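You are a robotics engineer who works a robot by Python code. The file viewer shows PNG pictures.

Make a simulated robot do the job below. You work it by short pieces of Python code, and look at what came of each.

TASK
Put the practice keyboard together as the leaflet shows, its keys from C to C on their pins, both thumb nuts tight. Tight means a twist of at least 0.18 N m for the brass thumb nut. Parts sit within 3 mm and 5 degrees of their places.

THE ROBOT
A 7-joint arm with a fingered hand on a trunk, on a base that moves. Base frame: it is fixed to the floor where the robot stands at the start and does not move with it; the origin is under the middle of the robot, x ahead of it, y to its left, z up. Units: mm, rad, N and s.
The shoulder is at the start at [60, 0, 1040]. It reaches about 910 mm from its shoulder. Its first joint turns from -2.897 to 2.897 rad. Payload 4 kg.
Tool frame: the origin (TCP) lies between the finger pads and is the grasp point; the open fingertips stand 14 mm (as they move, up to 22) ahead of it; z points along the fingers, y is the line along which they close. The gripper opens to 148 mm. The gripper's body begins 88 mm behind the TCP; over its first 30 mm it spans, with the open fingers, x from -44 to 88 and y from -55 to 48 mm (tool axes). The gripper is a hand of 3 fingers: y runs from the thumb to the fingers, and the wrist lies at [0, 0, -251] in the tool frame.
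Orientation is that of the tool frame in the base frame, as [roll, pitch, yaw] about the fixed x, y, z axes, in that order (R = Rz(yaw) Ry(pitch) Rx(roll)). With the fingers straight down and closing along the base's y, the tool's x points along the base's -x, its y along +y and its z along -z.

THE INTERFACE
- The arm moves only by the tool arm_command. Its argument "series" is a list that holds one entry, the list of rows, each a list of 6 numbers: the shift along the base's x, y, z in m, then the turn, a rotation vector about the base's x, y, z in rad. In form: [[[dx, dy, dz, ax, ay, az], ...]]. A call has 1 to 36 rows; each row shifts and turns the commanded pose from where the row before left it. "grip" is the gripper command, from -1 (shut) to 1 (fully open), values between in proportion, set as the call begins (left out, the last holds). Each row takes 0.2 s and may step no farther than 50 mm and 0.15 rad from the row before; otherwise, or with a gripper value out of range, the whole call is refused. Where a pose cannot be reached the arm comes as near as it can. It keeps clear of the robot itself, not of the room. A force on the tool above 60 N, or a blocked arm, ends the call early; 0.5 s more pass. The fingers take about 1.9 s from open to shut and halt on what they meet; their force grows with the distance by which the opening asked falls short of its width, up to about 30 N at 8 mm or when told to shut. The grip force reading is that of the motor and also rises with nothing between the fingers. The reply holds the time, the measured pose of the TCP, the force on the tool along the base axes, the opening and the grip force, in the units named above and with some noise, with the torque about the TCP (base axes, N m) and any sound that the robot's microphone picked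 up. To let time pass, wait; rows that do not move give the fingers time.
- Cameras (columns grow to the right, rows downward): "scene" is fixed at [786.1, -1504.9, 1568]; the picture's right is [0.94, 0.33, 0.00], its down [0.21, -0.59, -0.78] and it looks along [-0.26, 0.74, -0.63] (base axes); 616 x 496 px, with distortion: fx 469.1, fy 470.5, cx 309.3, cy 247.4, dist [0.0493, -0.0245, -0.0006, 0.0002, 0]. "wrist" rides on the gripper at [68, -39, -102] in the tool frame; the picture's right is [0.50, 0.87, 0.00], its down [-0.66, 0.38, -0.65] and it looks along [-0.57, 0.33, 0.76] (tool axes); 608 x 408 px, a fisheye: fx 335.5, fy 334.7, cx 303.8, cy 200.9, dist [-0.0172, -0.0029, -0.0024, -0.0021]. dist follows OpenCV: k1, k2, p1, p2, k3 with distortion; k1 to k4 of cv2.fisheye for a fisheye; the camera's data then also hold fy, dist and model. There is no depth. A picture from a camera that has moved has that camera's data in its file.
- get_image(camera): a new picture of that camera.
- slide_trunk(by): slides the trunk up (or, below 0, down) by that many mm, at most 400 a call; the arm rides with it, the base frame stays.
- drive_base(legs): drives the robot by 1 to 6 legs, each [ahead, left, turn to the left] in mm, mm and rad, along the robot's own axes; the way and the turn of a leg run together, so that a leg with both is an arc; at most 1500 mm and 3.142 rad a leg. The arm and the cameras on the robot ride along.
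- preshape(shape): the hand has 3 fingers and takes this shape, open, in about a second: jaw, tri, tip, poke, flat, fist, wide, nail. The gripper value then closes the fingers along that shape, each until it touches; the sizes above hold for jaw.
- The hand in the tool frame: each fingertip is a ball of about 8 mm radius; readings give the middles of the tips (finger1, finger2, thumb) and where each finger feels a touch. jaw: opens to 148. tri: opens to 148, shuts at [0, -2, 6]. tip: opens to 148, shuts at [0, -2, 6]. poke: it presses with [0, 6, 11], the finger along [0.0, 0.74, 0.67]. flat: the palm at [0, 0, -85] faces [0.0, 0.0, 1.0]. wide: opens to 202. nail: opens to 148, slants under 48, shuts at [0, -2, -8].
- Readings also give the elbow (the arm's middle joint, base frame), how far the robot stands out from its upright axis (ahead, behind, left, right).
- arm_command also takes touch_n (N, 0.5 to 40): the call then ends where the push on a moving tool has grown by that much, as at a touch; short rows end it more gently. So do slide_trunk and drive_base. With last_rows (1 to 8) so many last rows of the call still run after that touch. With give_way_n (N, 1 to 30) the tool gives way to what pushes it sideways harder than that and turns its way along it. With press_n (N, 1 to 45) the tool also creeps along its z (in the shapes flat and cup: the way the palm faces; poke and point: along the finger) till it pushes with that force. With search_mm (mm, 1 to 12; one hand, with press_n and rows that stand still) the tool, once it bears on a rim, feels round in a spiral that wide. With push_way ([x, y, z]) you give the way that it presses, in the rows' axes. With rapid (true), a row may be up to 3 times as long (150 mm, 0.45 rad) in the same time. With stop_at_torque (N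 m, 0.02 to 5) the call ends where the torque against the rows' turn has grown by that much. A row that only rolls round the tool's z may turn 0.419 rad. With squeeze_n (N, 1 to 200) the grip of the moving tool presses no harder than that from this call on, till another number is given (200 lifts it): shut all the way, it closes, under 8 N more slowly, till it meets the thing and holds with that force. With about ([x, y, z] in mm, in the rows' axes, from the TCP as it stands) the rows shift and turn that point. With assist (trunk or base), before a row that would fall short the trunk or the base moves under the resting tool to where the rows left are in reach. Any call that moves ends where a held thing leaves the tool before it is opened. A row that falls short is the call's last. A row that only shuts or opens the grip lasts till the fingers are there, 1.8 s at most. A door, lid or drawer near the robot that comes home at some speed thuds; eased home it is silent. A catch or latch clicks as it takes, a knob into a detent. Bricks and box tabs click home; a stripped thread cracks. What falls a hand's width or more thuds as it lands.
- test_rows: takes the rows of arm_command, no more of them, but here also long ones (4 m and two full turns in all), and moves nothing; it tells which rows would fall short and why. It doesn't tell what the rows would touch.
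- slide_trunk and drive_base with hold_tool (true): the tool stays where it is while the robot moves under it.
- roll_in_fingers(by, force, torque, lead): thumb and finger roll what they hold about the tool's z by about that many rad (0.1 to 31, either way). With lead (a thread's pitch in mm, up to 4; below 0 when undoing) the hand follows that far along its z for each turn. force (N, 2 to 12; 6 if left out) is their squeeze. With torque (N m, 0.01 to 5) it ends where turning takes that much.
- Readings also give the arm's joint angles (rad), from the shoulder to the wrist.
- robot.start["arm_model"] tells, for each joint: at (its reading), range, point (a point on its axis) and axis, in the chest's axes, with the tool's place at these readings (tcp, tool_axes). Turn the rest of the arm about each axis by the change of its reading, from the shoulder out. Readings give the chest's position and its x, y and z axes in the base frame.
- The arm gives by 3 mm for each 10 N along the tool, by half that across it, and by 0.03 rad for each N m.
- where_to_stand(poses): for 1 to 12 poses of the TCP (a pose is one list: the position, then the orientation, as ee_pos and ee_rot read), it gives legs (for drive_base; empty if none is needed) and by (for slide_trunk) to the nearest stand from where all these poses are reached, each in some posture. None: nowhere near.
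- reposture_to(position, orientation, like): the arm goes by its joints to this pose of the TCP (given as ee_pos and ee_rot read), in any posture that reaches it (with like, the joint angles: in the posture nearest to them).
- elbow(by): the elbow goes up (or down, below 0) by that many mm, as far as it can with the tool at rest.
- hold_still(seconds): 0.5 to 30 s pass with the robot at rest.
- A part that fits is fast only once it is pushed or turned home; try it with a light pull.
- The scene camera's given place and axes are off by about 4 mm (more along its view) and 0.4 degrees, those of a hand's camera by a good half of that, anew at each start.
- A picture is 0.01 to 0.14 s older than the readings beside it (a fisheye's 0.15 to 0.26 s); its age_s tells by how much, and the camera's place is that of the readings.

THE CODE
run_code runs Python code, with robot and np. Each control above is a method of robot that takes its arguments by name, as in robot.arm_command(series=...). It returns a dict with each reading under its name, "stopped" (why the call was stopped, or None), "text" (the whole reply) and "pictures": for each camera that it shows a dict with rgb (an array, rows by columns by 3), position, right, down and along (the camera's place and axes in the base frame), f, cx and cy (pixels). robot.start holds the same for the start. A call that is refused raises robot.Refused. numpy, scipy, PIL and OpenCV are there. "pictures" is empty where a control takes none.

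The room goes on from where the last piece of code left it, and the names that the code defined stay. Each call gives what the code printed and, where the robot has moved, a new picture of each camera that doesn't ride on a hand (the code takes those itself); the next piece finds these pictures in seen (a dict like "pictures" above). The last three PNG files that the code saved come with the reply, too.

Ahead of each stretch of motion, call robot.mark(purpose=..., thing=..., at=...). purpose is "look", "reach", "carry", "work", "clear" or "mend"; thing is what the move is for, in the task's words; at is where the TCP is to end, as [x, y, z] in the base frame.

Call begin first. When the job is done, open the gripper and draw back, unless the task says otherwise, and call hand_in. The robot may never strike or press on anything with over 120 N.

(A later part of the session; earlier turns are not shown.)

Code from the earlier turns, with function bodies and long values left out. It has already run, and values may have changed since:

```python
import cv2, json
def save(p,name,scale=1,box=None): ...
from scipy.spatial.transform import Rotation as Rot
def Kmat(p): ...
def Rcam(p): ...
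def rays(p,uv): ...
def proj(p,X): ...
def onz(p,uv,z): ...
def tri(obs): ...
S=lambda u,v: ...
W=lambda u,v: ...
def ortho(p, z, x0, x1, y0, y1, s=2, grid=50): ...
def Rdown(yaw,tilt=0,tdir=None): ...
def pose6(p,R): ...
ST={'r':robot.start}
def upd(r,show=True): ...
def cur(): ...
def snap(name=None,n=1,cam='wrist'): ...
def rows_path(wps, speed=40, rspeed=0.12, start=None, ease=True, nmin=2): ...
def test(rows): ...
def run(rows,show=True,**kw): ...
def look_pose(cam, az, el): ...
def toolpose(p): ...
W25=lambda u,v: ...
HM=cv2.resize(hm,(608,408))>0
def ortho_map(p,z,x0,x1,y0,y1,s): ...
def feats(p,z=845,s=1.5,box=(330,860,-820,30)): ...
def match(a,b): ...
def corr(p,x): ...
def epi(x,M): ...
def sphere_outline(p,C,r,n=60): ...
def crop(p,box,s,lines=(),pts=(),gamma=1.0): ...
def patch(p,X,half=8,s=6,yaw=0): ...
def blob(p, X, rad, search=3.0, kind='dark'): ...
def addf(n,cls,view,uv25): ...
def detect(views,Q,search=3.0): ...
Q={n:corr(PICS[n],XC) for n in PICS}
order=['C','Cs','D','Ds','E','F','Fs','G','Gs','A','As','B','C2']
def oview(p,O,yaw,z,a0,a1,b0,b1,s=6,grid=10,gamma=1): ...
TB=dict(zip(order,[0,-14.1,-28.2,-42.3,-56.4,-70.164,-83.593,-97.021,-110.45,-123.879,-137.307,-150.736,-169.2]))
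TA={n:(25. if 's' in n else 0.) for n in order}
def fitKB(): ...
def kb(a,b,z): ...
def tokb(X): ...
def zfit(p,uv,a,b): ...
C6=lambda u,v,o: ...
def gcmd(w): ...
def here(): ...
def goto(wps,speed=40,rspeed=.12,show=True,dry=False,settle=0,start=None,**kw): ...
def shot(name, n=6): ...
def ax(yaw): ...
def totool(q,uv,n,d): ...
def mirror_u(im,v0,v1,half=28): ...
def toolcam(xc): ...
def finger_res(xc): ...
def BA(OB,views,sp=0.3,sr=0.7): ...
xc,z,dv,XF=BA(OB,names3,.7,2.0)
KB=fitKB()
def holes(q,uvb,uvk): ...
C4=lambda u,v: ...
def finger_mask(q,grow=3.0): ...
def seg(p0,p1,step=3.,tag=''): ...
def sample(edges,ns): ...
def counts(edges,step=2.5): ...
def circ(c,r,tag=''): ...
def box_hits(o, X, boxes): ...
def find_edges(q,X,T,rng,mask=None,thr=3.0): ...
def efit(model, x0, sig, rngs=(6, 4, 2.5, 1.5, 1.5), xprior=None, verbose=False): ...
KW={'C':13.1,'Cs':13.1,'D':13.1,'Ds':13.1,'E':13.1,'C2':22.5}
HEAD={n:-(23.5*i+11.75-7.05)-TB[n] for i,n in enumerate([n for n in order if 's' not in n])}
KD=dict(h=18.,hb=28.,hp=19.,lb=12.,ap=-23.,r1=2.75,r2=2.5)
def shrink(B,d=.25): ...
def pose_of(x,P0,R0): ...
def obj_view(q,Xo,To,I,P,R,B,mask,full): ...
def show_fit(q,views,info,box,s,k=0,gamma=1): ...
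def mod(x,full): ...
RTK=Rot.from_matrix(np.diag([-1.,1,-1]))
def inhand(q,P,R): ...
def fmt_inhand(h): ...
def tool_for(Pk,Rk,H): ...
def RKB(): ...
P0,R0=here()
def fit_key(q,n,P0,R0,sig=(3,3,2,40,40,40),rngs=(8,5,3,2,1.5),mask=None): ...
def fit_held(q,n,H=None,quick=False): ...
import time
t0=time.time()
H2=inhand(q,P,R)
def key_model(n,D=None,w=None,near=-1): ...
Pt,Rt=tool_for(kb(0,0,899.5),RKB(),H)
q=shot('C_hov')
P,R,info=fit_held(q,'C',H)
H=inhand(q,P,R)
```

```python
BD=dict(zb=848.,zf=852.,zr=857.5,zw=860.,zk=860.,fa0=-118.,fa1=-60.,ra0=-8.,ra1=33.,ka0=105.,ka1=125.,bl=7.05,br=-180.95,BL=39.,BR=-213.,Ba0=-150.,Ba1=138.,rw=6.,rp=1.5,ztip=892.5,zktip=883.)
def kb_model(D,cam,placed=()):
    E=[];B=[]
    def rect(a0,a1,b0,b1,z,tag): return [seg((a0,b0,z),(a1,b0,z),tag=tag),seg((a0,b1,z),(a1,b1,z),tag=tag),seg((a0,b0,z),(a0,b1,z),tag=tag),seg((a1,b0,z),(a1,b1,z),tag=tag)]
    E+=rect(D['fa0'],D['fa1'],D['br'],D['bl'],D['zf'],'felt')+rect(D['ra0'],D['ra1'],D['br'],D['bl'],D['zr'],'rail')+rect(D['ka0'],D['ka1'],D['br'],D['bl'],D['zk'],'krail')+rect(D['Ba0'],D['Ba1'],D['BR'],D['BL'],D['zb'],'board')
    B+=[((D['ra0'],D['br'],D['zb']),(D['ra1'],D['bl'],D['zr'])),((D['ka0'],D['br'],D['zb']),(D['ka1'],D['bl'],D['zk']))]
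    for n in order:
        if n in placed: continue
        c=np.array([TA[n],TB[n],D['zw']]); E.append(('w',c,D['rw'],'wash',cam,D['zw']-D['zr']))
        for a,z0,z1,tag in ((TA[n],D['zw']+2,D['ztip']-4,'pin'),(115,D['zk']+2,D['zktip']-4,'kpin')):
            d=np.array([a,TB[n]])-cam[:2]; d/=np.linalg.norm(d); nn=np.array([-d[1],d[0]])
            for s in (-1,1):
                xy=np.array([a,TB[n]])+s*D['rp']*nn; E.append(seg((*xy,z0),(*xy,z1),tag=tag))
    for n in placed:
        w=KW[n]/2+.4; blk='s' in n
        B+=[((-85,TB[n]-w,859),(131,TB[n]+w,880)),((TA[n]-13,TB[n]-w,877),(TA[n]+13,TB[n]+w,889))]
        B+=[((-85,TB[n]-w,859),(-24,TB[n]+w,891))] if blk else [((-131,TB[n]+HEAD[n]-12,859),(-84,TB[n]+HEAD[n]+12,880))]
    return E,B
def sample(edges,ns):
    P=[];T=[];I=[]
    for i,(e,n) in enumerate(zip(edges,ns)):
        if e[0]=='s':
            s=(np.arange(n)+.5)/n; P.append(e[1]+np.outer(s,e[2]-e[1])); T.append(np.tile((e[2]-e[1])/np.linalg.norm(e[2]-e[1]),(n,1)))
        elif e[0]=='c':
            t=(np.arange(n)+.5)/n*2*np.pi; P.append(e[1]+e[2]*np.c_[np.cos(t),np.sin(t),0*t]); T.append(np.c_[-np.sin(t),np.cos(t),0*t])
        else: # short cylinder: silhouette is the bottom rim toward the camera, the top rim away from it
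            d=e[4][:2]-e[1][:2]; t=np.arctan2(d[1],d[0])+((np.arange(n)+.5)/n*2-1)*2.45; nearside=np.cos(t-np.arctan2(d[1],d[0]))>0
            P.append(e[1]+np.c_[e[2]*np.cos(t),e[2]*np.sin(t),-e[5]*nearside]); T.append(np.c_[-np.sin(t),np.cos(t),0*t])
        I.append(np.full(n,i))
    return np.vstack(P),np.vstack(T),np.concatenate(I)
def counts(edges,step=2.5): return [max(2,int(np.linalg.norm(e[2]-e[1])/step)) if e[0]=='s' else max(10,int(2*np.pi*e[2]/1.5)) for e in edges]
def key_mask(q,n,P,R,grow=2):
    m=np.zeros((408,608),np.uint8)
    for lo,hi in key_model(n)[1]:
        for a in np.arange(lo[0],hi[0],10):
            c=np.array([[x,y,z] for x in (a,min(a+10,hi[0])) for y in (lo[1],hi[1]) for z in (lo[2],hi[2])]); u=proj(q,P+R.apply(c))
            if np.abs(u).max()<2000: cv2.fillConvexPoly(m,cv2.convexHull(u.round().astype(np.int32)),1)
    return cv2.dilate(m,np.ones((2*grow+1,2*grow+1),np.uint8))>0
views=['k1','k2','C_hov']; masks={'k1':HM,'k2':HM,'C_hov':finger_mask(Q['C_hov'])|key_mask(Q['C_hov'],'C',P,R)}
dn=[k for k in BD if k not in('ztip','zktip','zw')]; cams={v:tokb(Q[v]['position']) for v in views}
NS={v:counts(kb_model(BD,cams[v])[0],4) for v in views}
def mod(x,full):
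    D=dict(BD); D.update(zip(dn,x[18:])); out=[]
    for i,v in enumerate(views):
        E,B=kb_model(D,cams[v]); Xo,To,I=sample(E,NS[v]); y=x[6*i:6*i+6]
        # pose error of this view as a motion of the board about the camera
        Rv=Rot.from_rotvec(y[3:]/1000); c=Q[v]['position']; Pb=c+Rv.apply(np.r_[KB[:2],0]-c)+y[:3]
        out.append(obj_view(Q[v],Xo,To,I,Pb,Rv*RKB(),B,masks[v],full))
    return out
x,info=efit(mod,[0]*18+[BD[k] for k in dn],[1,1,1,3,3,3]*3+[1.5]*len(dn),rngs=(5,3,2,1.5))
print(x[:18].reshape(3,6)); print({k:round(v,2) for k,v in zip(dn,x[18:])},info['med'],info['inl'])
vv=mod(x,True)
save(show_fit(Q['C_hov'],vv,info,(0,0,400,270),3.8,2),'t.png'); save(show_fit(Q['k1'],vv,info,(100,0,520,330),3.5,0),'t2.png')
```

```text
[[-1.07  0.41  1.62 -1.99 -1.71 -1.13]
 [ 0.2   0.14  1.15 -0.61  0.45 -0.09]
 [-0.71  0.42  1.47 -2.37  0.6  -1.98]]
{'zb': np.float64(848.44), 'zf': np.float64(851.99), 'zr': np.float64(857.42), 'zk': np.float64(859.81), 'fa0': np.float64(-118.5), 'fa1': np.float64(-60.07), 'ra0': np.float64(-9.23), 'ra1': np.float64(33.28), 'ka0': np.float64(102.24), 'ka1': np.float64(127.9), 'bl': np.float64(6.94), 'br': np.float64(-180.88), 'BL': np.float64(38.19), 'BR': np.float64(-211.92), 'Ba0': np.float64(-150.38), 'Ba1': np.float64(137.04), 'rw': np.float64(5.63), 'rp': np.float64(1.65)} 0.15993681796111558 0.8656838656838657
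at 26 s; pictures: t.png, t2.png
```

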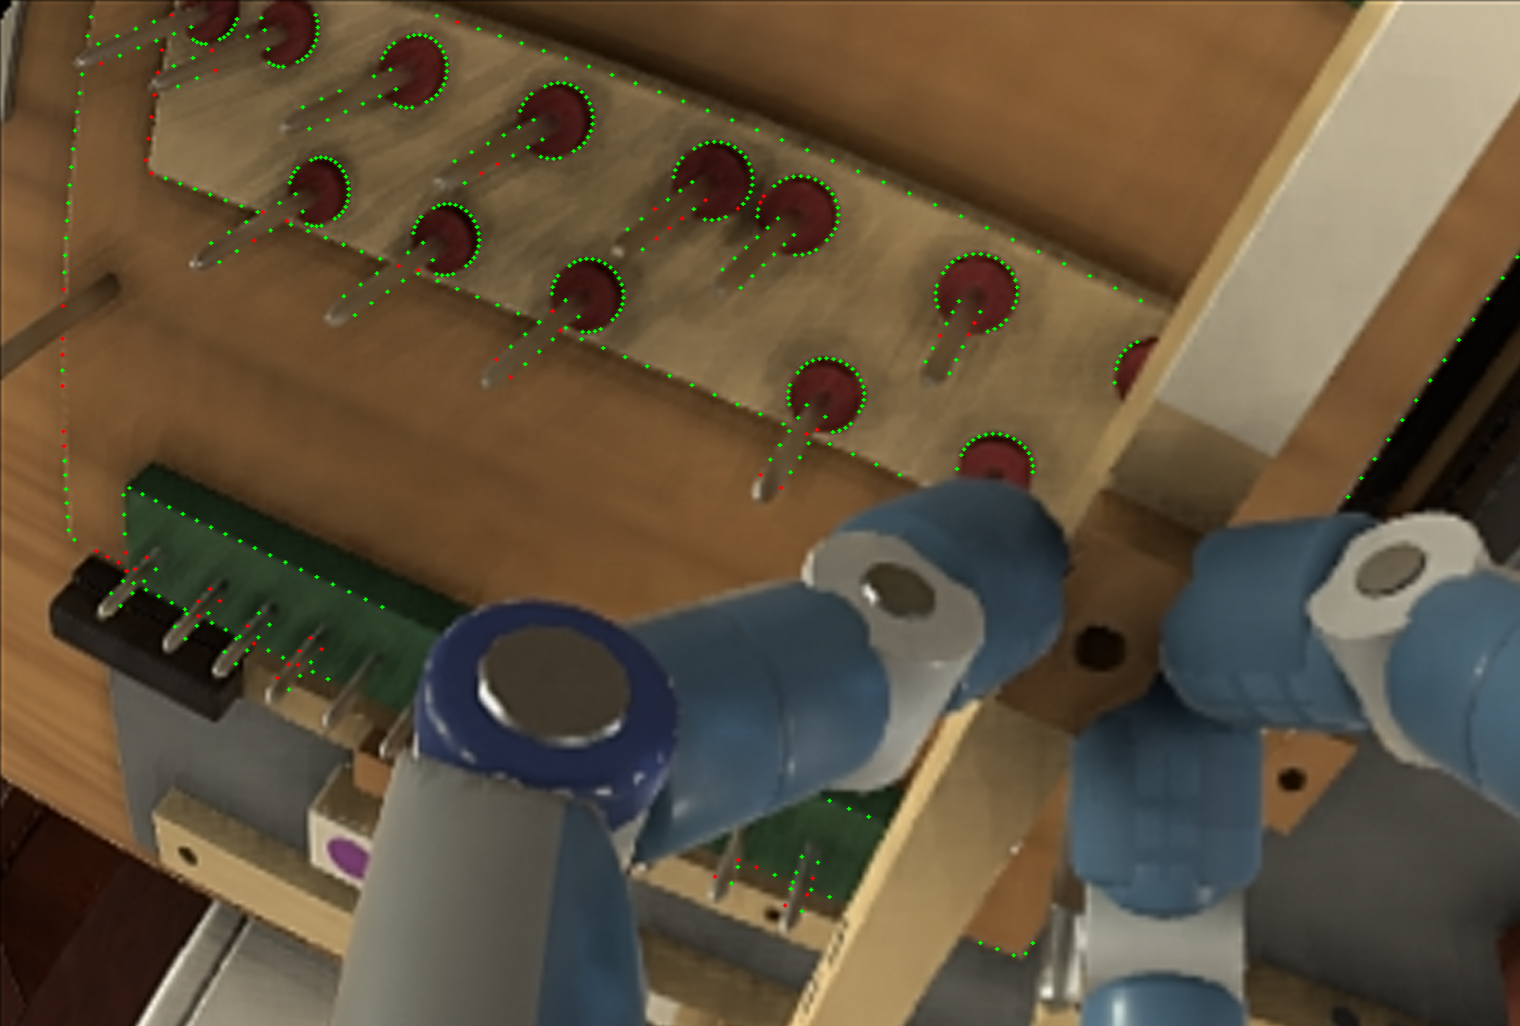

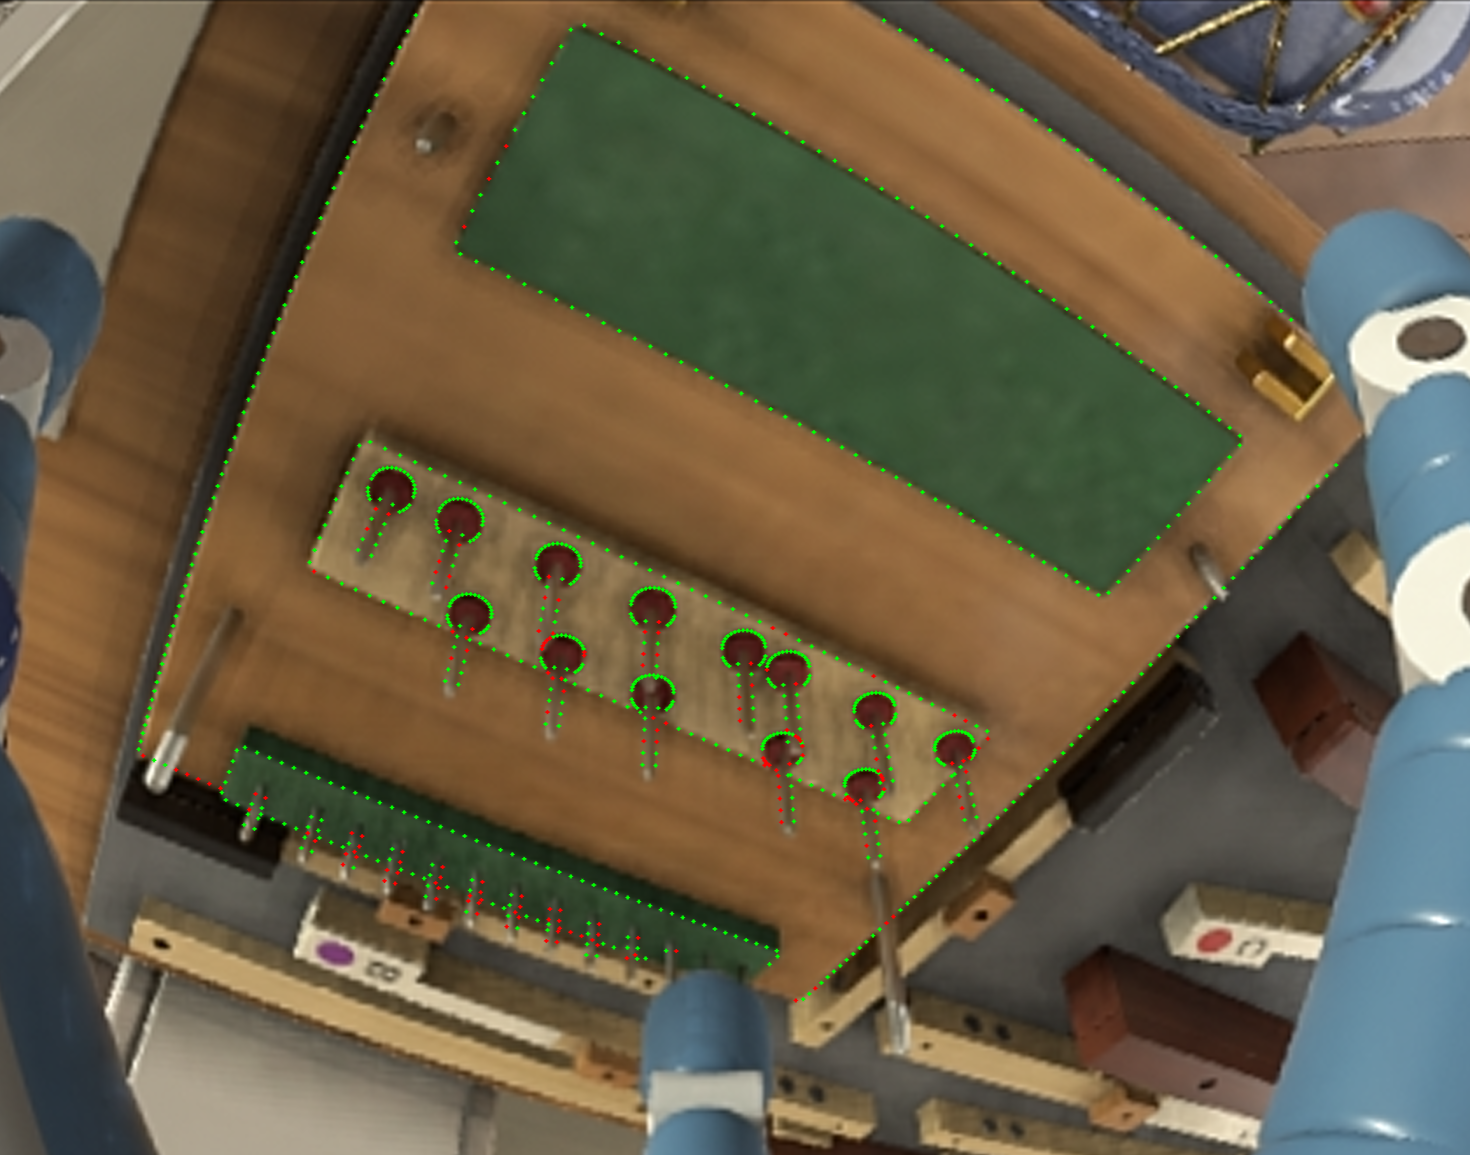

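```python
BD.update({k:float(v) for k,v in zip(dn,x[18:])})
def key_model(n,D=None,w=None,near=-1):
    D=D or KD; w=(w or KW[n])/2; h,hb,hp,lb=D['h'],D['hb'],D['hp'],D['lb']; blk='s' in n
    aB=105. if blk else 130.; aF=-108. if blk else -85.; aP=-50. if blk else D['ap']; E=[]
    for s in (-1,1):
        E+=[seg((lb+1,s*w,h),(aB,s*w,h),tag='tail'),seg((aP+1,s*w,h),(-lb-1,s*w,h),tag='mid'),seg((-lb,s*w,hb),(lb,s*w,hb),tag='btn'),seg((s*lb,-w,hb),(s*lb,w,hb),tag='btnend'),seg((aF,s*w,0),(aB,s*w,0),tag='bot')]
        if not blk and s!=near: E+=[seg((aF,s*(w+.05),hp),(aP,s*(w+.05),hp),tag='plate')]
    E+=[seg((aB,-w,h),(aB,w,h),tag='end'),circ((0,0,hb),D['r1'],'h1'),circ((aB-15,0,h),D['r2'],'h2')]
    B=[((aF,-w,0),(aB,w,h)),((-lb,-w,h),(lb,w,hb))]
    if blk: B+=[((aF,-w,h),(aP,w,30))]
    else:
        c=HEAD[n]; E+=[seg((aP,-w,hp),(aP,w,hp),tag='plateend'),seg((-130,c-11.25,hp),(-130,c+11.25,hp),tag='front'),circ((-117,c,hp),7.3,'dot')]+[seg((-130,c+s*11.25,hp),(-85,c+s*11.25,hp),tag='head') for s in (-1,1)]
        B+=[((-130,c-11.25,0),(-85,c+11.25,hp))]
    return E,B
PLACED=[]; KBZ=[1.0]
def fit_board(q,mask,sig=(1,1,1,2.5,2.5,2.5),rngs=(6,4,2.5,1.5),extra=None):
    cam=tokb(q['position']); E,B=kb_model(BD,cam,PLACED)
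    if extra: E,B=extra(E,B,cam)
    Xo,To,I=sample(E,counts(E,3)); c=q['position']
    def pose(y):
        Rv=Rot.from_rotvec(y[3:]/1000); return c+Rv.apply(np.r_[KB[:2],KBZ[0]]+RKB().apply([0,0,860])-c)+y[:3],Rv*RKB()
    def mod(y,full):
        P,R=pose(y); return [obj_view(q,Xo,To,I,P-R.apply([0,0,860]),R,B,mask,full)]
    x,info=efit(mod,np.zeros(6),sig,rngs); info['views']=mod(x,True); info['x']=x
    P,R=pose(x); return P,R,info   # P: the point (0,0,860) of the board frame
def rel(Pb,Rb,P,R): return Rb.inv().apply(P-Pb)+[0,0,860],Rb.inv()*R
def measure(name,n,H,zprior=None,quick=False,draw=True):
    q=shot(name) if name not in Q else Q[name]
    P,R,ik=fit_held(q,n,H,quick); H2=inhand(q,P,R)
    if zprior is not None:
        d=P-q['position']; d/=np.linalg.norm(d); dz=zprior-H2[0][2]; P0=P+d*dz/(-d[2])
        P,R,ik=fit_key(q,n,P0,R,sig=(3,3,.25,40,40,40),rngs=(2.5,1.5,1.5)); H2=inhand(q,P,R)
    Pb,Rb,ib=fit_board(q,finger_mask(q)|key_mask(q,n,P,R))
    p,r=rel(Pb,Rb,P,R); e1_=p-[TA[n],TB[n],0]; L=90 if 's' in n else 115; e2_=p+r.apply([L,0,0])-[115,TB[n],0]
    print(fmt_inhand(H2),'key inl %.2f/%d'%(ik['inl'],ik['n']),'board inl %.2f/%d'%(ib['inl'],ib['n']),ib['x'])
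    print(' bal hole',e1_,'back hole',e2_,'rot',r.as_rotvec()*1000)
    if draw:
        pts=[]
        for inf in (ik,ib):
            m=inf['views'][0]; o=inf['ob'][0]; rr=inf['rr'][0]; uv=proj(q,m[1]); pts+=[(uv[o[2]&(abs(rr)<.5)],(0,255,0)),(uv[o[2]&(abs(rr)>=.5)],(255,0,0))]
        save(crop(q,(20,0,470,320),3.2,pts=pts),'m.png')
    return dict(q=q,H=H2,P=P,R=R,Pb=Pb,Rb=Rb,p=p,r=r,ik=ik,ib=ib)
m=measure('C_hov','C',H); m=measure('C_hov','C',H,27.0)
print(tokb(m['Pb']),(RKB().inv()*m['Rb']).as_rotvec()*1000)
```

```text
in hand [ 1.77 -3.83 28.18] rot(mrad) [44.3 30.6 39.9] key inl 0.89/205 board inl 0.88/722 [-0.75  0.34  0.45 -2.04  0.29 -1.93]
 bal hole [  1.28  -1.21 897.91] back hole [  1.28  -1.32 896.85] rot [-4.94  9.25 -0.96]
in hand [ 2.35 -4.05 27.15] rot(mrad) [50.1 36.7 41.5] key inl 0.87/206 board inl 0.88/722 [-0.75  0.34  0.45 -2.04  0.29 -1.93]
 bal hole [  0.68  -1.35 898.94] back hole [  0.66  -1.29 897.19] rot [ 0.98 15.21  0.54]
[ -0.75  -0.23 861.4 ] [-2.06  0.05 -1.93]
at 26 s; pictures: m.png
```

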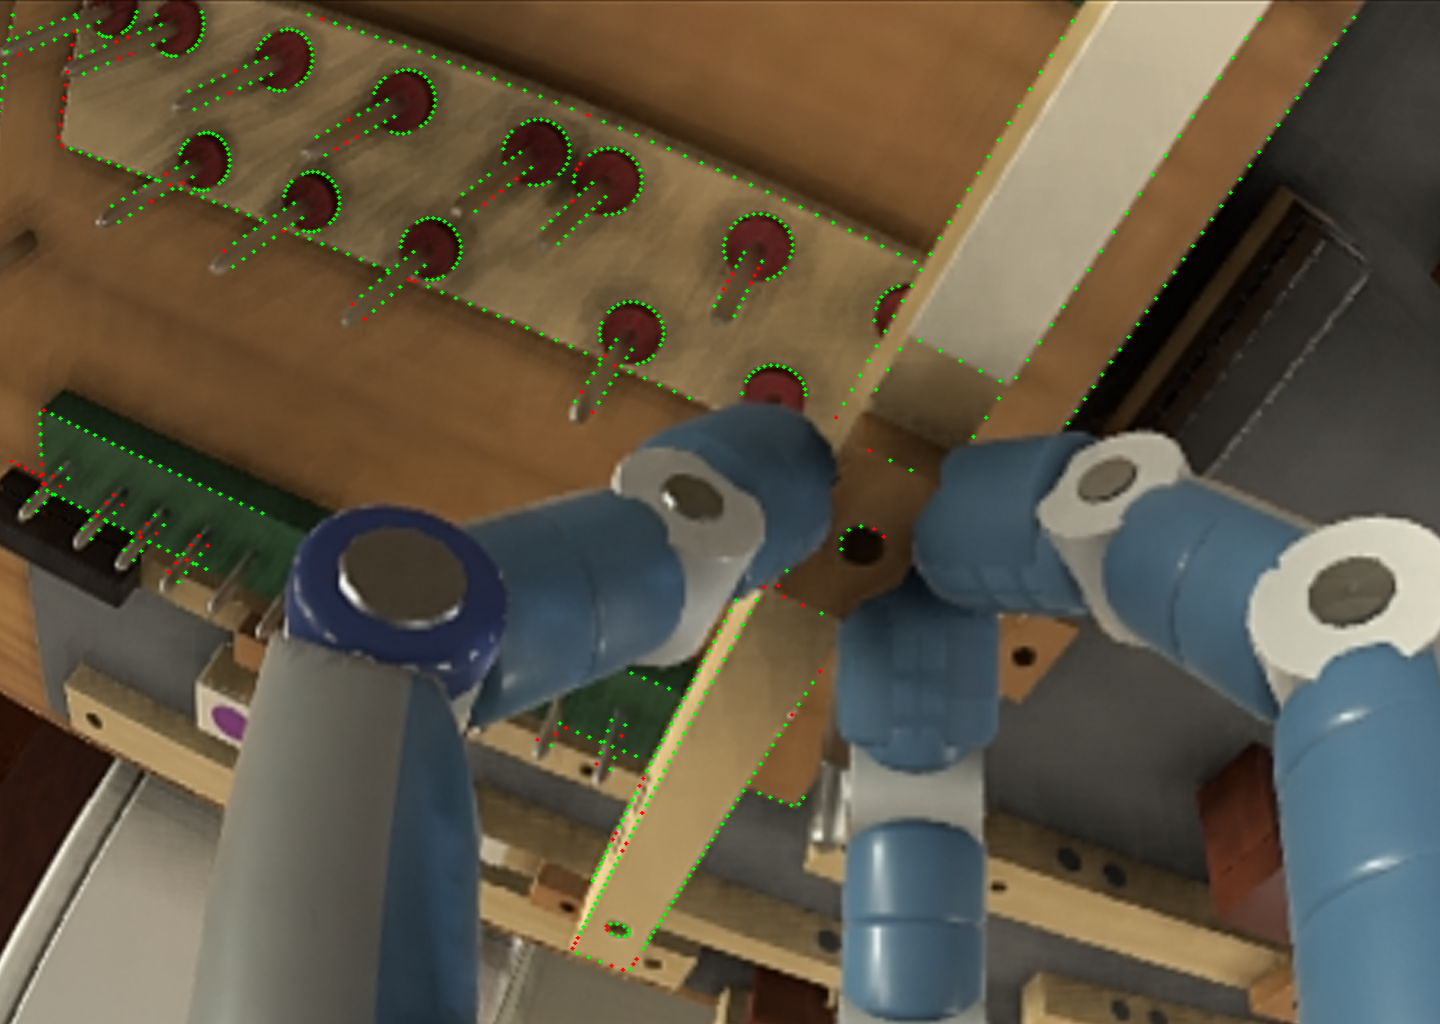

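```python
def delta_to(m,n,z,da=0,db=0,pitch=0):
    # tool motion that brings the key to its place at height z (board frame)
    Pk=m['Pb']+m['Rb'].apply([TA[n]+da,TB[n]+db,z-860]); Rk=m['Rb']*Rot.from_rotvec([0,pitch,0])
    Pt,Rt=tool_for(Pk,Rk,m['H']); return Pt-m['q']['P'],Rt*m['q']['R'].inv()
def relrows(d,dR,n=2):
    return [list(np.r_[np.asarray(d)/1000/n,dR.as_rotvec()/n])]*n
m=measure('C_hov','C',H,27.5,draw=False)
d,dR=delta_to(m,'C',895.5); print(d,dR.as_rotvec()*1000)
run(relrows(d,dR,1)+[[0]*6]*2)
m=measure('C_hov2','C',m['H'],27.5)
```

```text
in hand [ 2.1  -3.95 27.6 ] rot(mrad) [47.5 34.  40.8] key inl 0.89/206 board inl 0.88/722 [-0.75  0.34  0.45 -2.04  0.29 -1.93]
 bal hole [  0.94  -1.29 898.49] back hole [  0.93  -1.31 897.04] rot [-1.63 12.6  -0.13]
[-1.13  1.39 -2.97] [  0.11 -12.71   0.15]
{'t': 26.4, 'stopped': None, 'ee_pos': [503.8, -560.6, 924.2], 'ee_rot': [-3.091, 0.042, 2.981], 'wrist_force': [0.9, 0.4, -1.3], 'moment': [0.02, 0.0, 0.01], 'width': 16.0, 'gripper_force': 15.1}
in hand [ 2.2  -3.96 27.58] rot(mrad) [48.4 37.2 41.5] key inl 0.91/208 board inl 0.89/718 [ 0.43  1.02 -0.04 -1.46 -0.4  -1.39]
 bal hole [  1.17  -0.5  895.76] back hole [  1.16  -0.47 896.28] rot [-1.63 -4.54  0.34]
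at 26 s; pictures: scene, m.png
```

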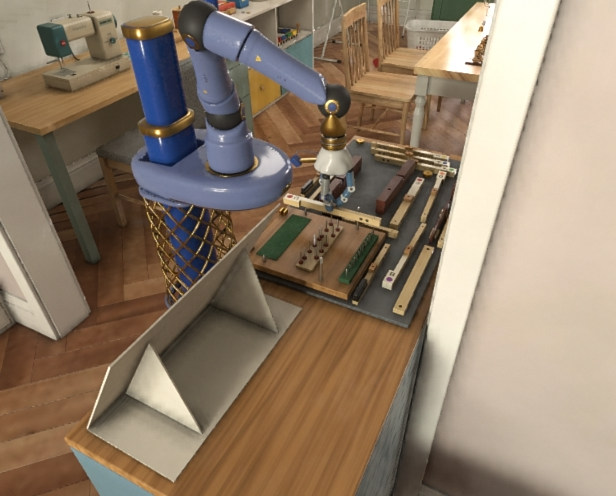

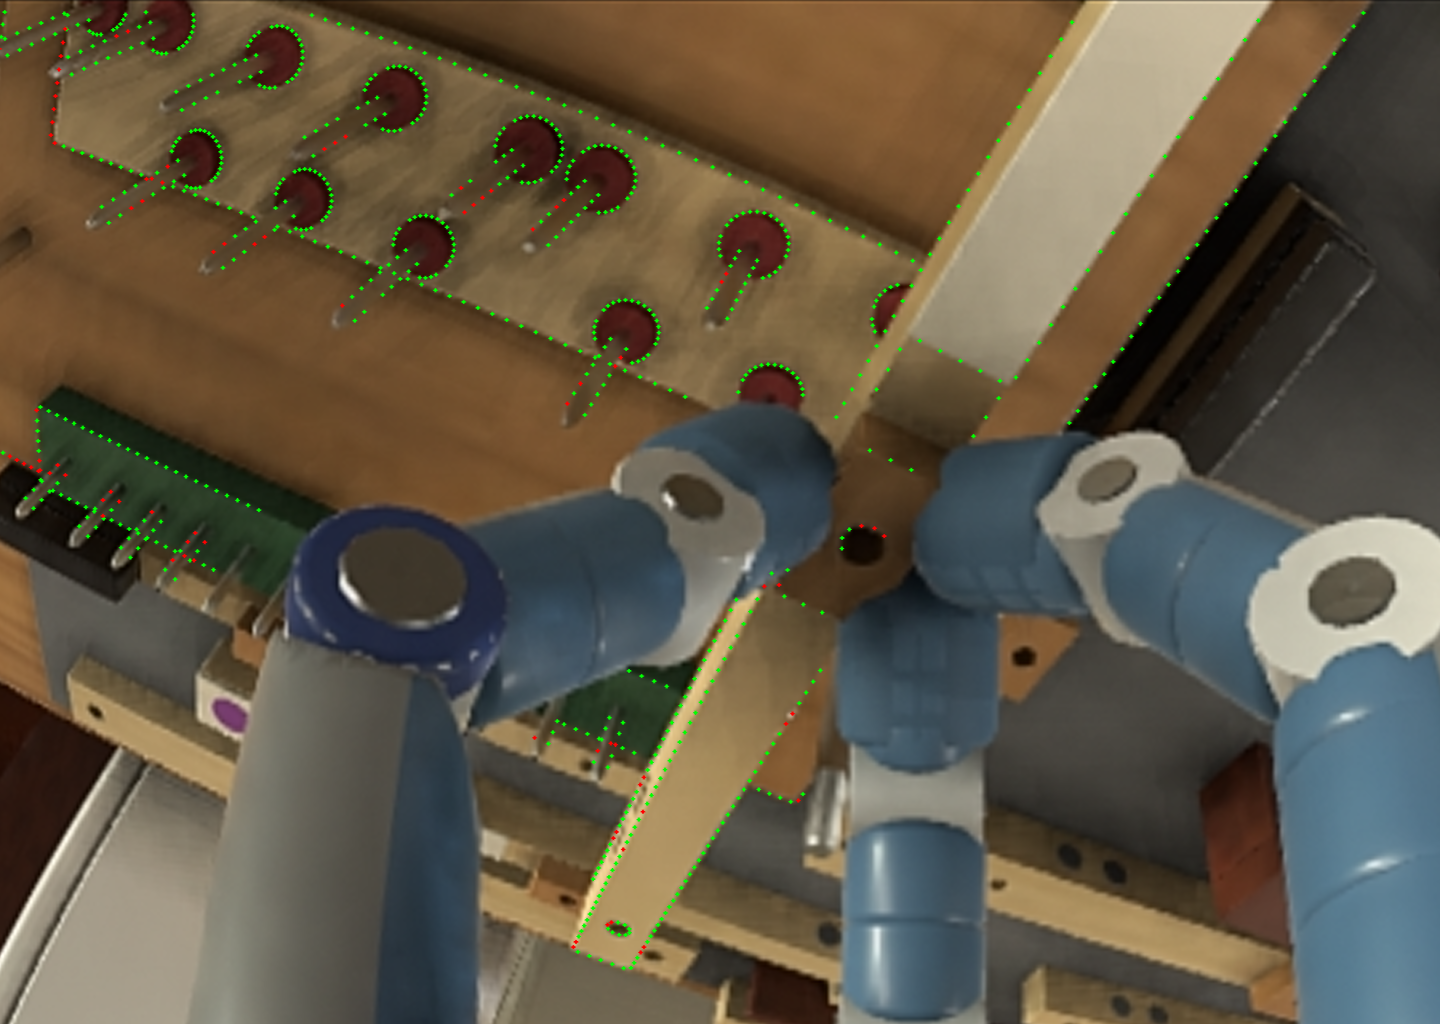

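```python
d,dR=delta_to(m,'C',895.0,pitch=-.003); print(d,dR.as_rotvec()*1000)
rows=relrows(d,dR,1)+[[0,0,-.002,0,0,0]]*3+[[0,0,-.003,0,0,0]]*3
r=run(rows+[[0]*6]*2,touch_n=3); print(r.get('mean force'),r['fingertips'])
m=measure('C_in','C',m['H'],27.5)
```

```text
[-1.06  0.59 -0.76] [ 1.81  1.33 -0.34]
{'t': 28.4, 'stopped': None, 'ee_pos': [503.2, -560.9, 906.8], 'ee_rot': [-3.091, 0.042, 2.981], 'wrist_force': [0.2, 0.1, 0.9], 'moment': [0.0, 0.02, 0.02], 'width': 16.0, 'gripper_force': 14.8}
[-0.14, 0.13, -0.88] [[8.2, 6.1, 2.3], [-7.0, 5.8, 3.4], [-0.3, -17.4, 6.3]]
in hand [ 2.2  -4.   27.59] rot(mrad) [48.  38.1 41.6] key inl 0.88/208 board inl 0.86/692 [ 0.1   0.04  0.75 -2.17  0.07 -2.18]
 bal hole [  0.6    0.26 878.42] back hole [  0.6    0.35 878.66] rot [-1.75 -2.15  0.77]
at 28 s; pictures: scene, m.png
```

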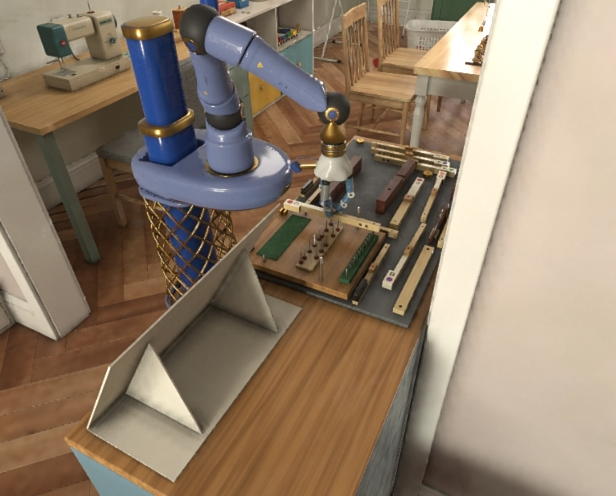

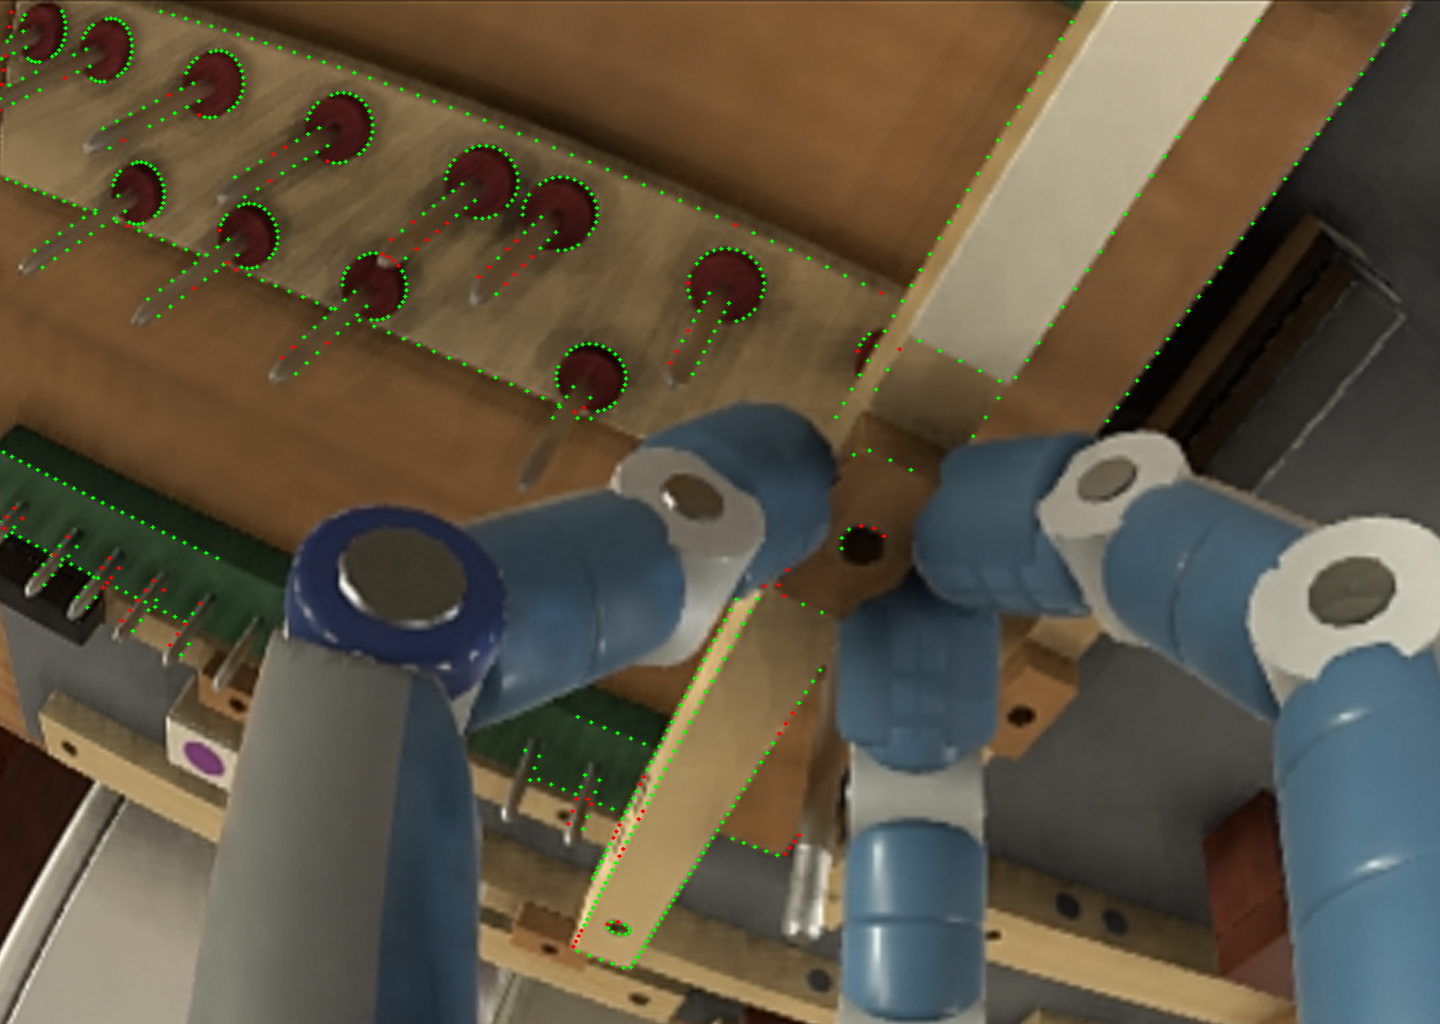

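```python
r=run([[-.0003,0,-.003,0,0,0]]+[[0,0,-.003,0,0,0]]*2,touch_n=2.5)
robot.mark(purpose='clear',thing='the low C key',at=(here()[0]+[0,0,50]).tolist())
r=upd(robot.arm_command(series=[[[0]*6]],grip=gcmd(28))); print(r['text'])
q=shot('C_rel'); save(crop(q,(20,0,470,320),3.2),'m.png')
P,R,ik=fit_key(q,'C',m['Pb'],m['Rb'],sig=(2,2,4,30,30,20)); Pb,Rb,ib=fit_board(q,finger_mask(q)|key_mask(q,'C',P,R)); p,r_=rel(Pb,Rb,P,R); print(p,r_.as_rotvec()*1000,ik['inl'],ik['n'])
```

```text
{'t': 29.4, 'stopped': None, 'ee_pos': [502.6, -560.5, 898.1], 'ee_rot': [-3.091, 0.042, 2.981], 'wrist_force': [-0.5, 0.3, 0.2], 'moment': [0.0, 0.03, -0.02], 'width': 16.0, 'gripper_force': 14.8}
{'t': 30.9, 'stopped': None, 'ee_pos': [502.6, -560.4, 898.4], 'ee_rot': [-3.091, 0.042, 2.981], 'wrist_force': [0.4, -0.2, -0.9], 'moment': [-0.03, 0.03, -0.01], 'width': 28.3, 'gripper_force': 0.0}
t: 30.9
ee_pos: [502.6, -560.4, 898.4]
ee_rot: [-3.091, 0.042, 2.981]
wrist_force: [0.4, -0.2, -0.9]
mean force: [0.06, 0.1, -0.25]
moment: [-0.03, 0.03, -0.01]
width: 28.3
gripper_force: 0.0
shape: jaw
fingertips: [[17.9, 11.0, 5.2], [-18.3, 10.5, 6.3], [0.1, -21.4, 6.2]]
joint angles: [-1.951, -0.634, -1.997, 1.981, -0.775, 0.972, -1.182]
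elbow: [205.9, -575.6, 1302.6]
joints allow a turn about the tool's z of: [4.538, -2.094]
trunk travel left (down, up): [-475.0, 115.0]
robot x, y, heading: [59.1, -371.2, -0.117]
stands out: [519.0, 322.0, 317.0, 313.0]
chest position: [61.0, -375.0, 1039.0]
chest axes: [[0.9936, -0.1125, 0.0], [0.1125, 0.9936, 0.0], [0.0, 0.0, 1.0]]
[ -0.31  -0.19 859.46] [-8.94 -4.13  6.25] 0.8185840707964602 226
at 31 s; pictures: scene, m.png
```

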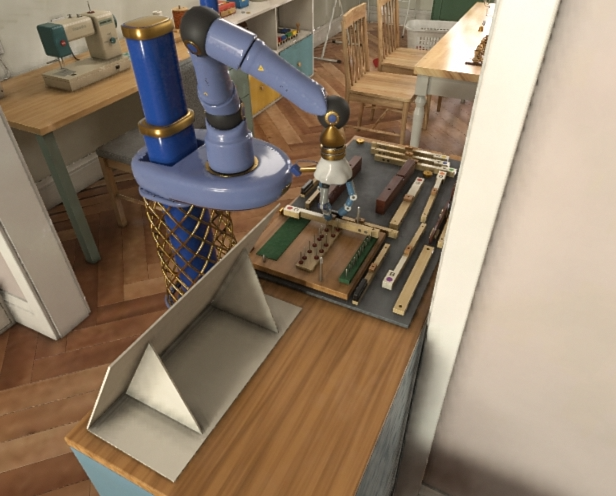

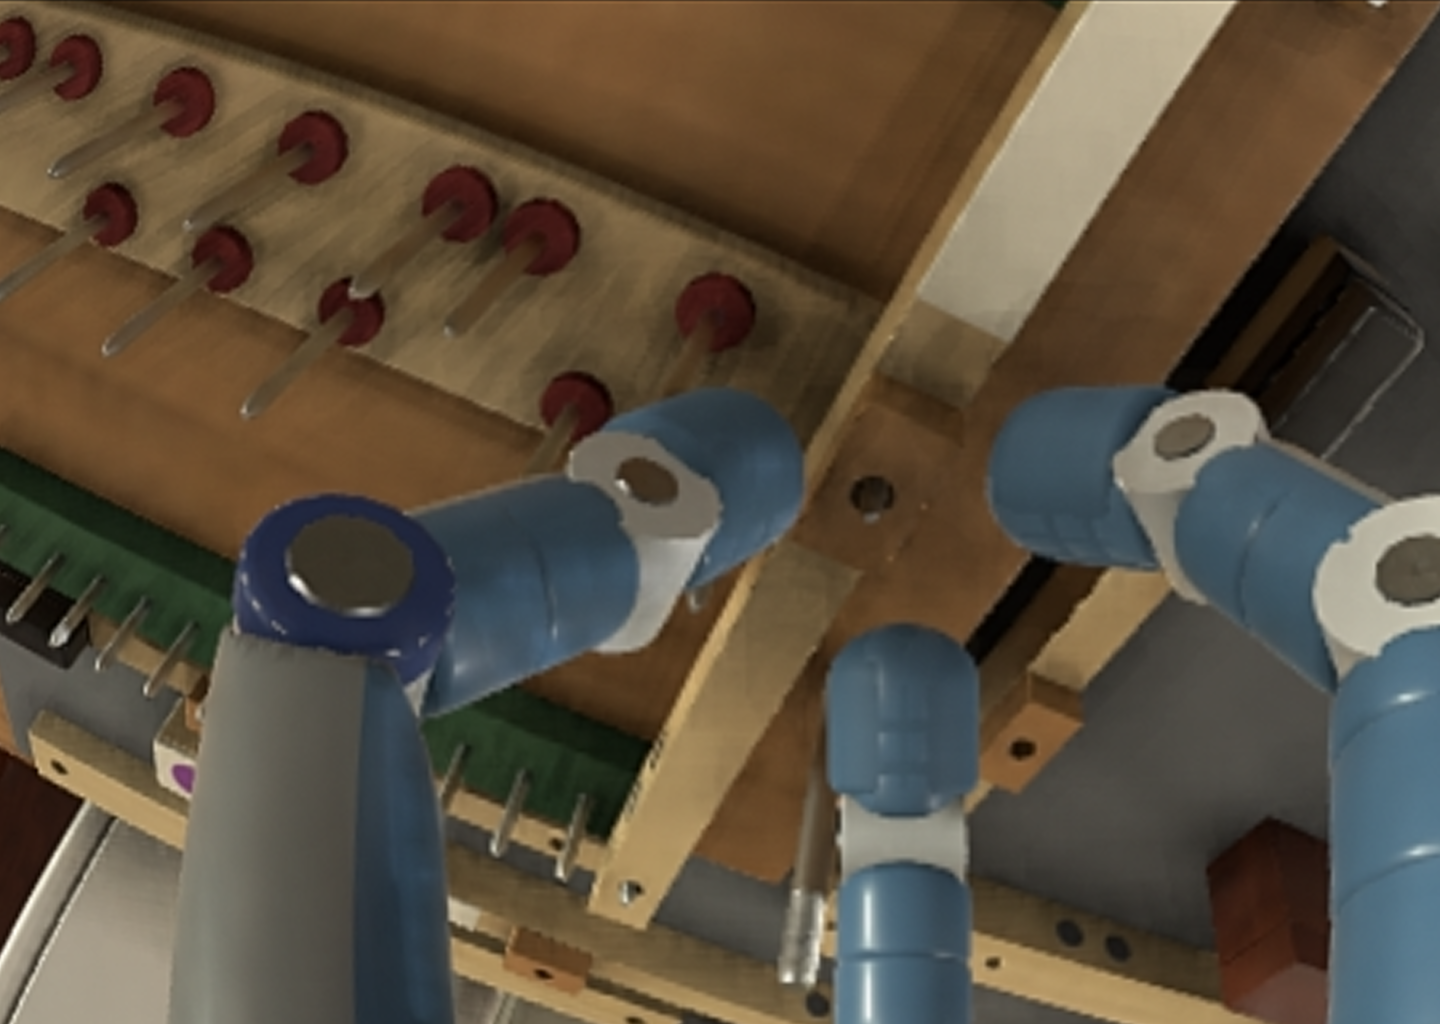

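```python
PLACED.append('C')
ZM=831.0
def fit_mat_key(views,n,bal,yaw,free_w=True,rngs=(5,3,2,1.5),sig=(2,2,1.0,3,3,20)):
    out=[]
    for v in views:
        q=Q[v]; mask=finger_mask(q,1) if 'tips' in q else HM
        near=1 if (q['position']-np.r_[bal[:2],0])@ax(yaw)[1]>0 else -1
        ns=counts(key_model(n,near=near)[0]); P0=np.r_[bal[:2],ZM]; R0=Rot.from_euler('z',yaw)
        def mod(x,full):
            E,B=key_model(n,w=x[6],near=near); Xo,To,I=sample(E,ns); P,R=pose_of(x,P0,R0)
            return [obj_view(q,Xo,To,I,P,R,B,mask,full)]
        try: x,info=efit(mod,[0]*6+[KW[n]],list(sig)+[1 if free_w else .001],rngs)
        except Exception as e: print(v,e); continue
        P,R=pose_of(x,P0,R0); print(n,v,P,'yaw %.3f w %.2f +- %.2f n %d inl %.2f'%(R.as_euler('xyz')[2],x[6],info['sd'][6],info['n'],info['inl']))
        info['views']=mod(x,True); out.append((P,R,x[6],info))
    return out
def yaw_of(a,b): d=np.asarray(b)-np.asarray(a); return float(np.arctan2(d[1],d[0]))
MK={}
for k in ['b2','b3','G','D','C2']: MK[k]=(XF[k+'bal'].copy(),yaw_of(XF[k+'bal'],XF[k+'back']))
MK['B']=(XF['Bbal'].copy(),yaw_of(XF['Bbal'],onz(Q['k2'],W25(654,689),848.7)[0]))
b=onz(Q['start'],W(497,238),858.3)[0]; MK['b1']=(b,yaw_of(b,XF['b1back']))
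b=onz(Q['k2'],W25(668,784),858.3)[0]; MK['b4']=(b,yaw_of(b,XF['b4back']))
print(MK)
fit_mat_key(['k2','k1'],'Cs',*MK['b2']); fit_mat_key(['k2'],'Cs',*MK['b3']); fit_mat_key(['start','k3c'],'Cs',*MK['b1']); fit_mat_key(['k2','k3c'],'Cs',*MK['b4'])
fit_mat_key(['k2'],'B',*MK['B']); fit_mat_key(['k3c'],'D',*MK['D']); fit_mat_key(['k3c'],'G',*MK['G']); _=fit_mat_key(['k3c'],'C2',*MK['C2'])
save(np.vstack([oview(Q[v],[0,0],-np.pi/2,849,-20,600,690,860,2.4,20,.7) for v in ('k3c','k2','start')]),'t.png')
```

```text
{'b2': (array([ 564.47, -515.28,  858.01]), -0.11967980189172935), 'b3': (array([ 642.19, -688.42,  858.01]), 1.4489274847692228), 'G': (array([ 415.47, -348.89,  858.01]), -1.684792852283301), 'D': (array([ 726.68, -308.74,  858.01]), -1.625933908873057), 'C2': (array([ 664.28, -367.32,  858.01]), -1.670701723842427), 'B': (array([ 707.19, -595.99,  858.01]), 1.4339964061789556), 'b1': (array([ 381.63, -319.5 ,  858.3 ]), 1.4176030366156545), 'b4': (array([ 783.49, -432.93,  858.3 ]), -1.6305973879359417)}
Cs k2 [ 564.04 -516.44  830.99] yaw -0.101 w 13.56 +- 0.24 n 234 inl 0.47
Cs k1 [ 564.12 -514.1   830.96] yaw -0.121 w 10.15 +- 0.24 n 231 inl 0.67
Cs k2 [ 642.47 -688.38  830.61] yaw 1.450 w 12.31 +- 0.18 n 143 inl 0.87
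Cs start [ 383.11 -319.62  831.13] yaw 1.434 w 12.35 +- 0.18 n 239 inl 0.87
Cs k3c [ 382.   -319.33  830.64] yaw 1.426 w 12.31 +- 0.37 n 107 inl 0.95
Cs k2 [ 784.51 -431.58  831.51] yaw -1.659 w 12.46 +- 0.34 n 150 inl 0.77
Cs k3c [ 785.92 -430.43  831.36] yaw -1.661 w 12.24 +- 0.26 n 95 inl 0.69
B k2 [ 707.9  -596.    830.29] yaw 1.428 w 12.11 +- 0.23 n 270 inl 0.74
D k3c [ 727.53 -308.77  830.34] yaw -1.628 w 12.79 +- 0.16 n 316 inl 0.84
G k3c [ 415.05 -348.79  830.42] yaw -1.686 w 12.15 +- 0.14 n 283 inl 0.77
C2 k3c [ 664.78 -367.49  830.39] yaw -1.673 w 22.46 +- 0.11 n 352 inl 0.95
at 31 s; pictures: t.png
```

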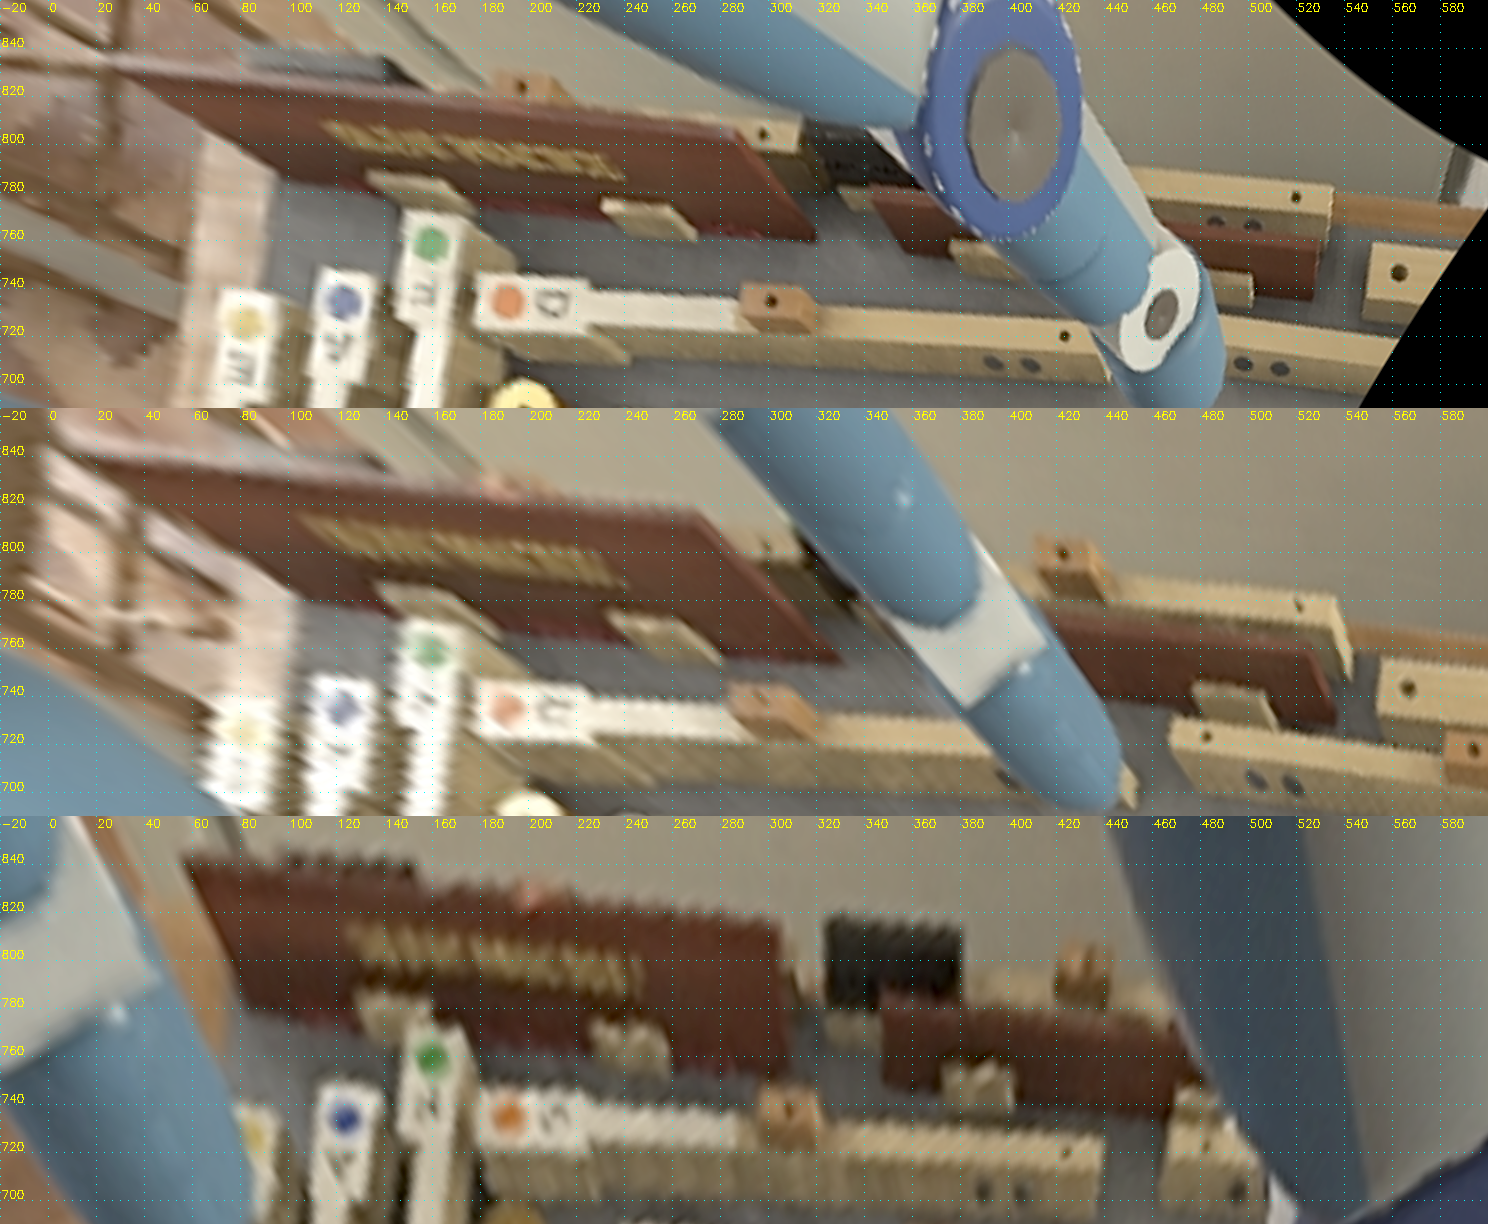

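```python
for k in ['Cs','Ds']: KW[k]=12.3
def grasp_pose(bal,yaw,z,c=4.8,flip=False):
    ty=yaw+(np.pi if flip else 0); ea,eb=ax(ty)
    return np.r_[bal[:2],z]+c*eb,Rdown(ty)
def fit_on_mat(q,n,bal,yaw,flip=False,draw=True):
    best=None; mask=finger_mask(q,0.5)
    ea,eb=ax(yaw)
    for da,db,dy in [(0,0,0),(0,2.5,0),(0,-2.5,0),(3,0,0),(-3,0,0),(0,0,.02),(0,0,-.02)]:
        P,R,info=fit_key(q,n,np.r_[bal[:2],ZM]+da*ea+db*eb,Rot.from_euler('z',yaw+dy),sig=(3,3,.8,3,3,30),rngs=(6,4,2.5,1.5),mask=mask)
        if best is None or info['score']>best[2]['score']: best=(P,R,info)
    P,R,info=best; y=R.as_euler('xyz')[2]
    print(n,'on mat',P,'yaw %.3f'%y,'moved',(P-np.r_[bal[:2],ZM]),'inl %.2f/%d score %.0f'%(info['inl'],info['n'],info['score']))
    if draw: save(show_fit(q,info['views'],info,(0,0,608,408),2.4),'m.png')
    return P,y,info
bal,yw=np.array([642.5,-688.4]),1.450
G,RG=grasp_pose(bal,yw,861,3.5)
robot.mark(purpose='reach',thing='a black key for C sharp',at=G.tolist())
P0,R0=here()
goto([(P0+[0,0,40],R0),(G+[-5,5,72],RG),(G+[0,0,24],RG)],speed=30,settle=2)
q=shot('b3_pre'); Pk,yk,info=fit_on_mat(q,'Cs',bal,yw)
```

```text
18 would fall short: row 18 (row 18: joint 2, 7 at its end (1 is at the shoulder); short by 11.0 mm and 0.0 rad; another posture of the arm reaches the last pose; with assist the robot looks for a place from which the rows are in reach)
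fingertips at the last pose, as now bent (base frame): [[626.0, -705.0, 879.0], [630.0, -669.0, 879.0], [661.0, -691.0, 879.0]]
Cs on mat [ 642.49 -689.09  830.7 ] yaw 1.453 moved [-0.01 -0.69 -0.3 ] inl 0.73/73 score 47
at 31 s; pictures: scene, m.png
```

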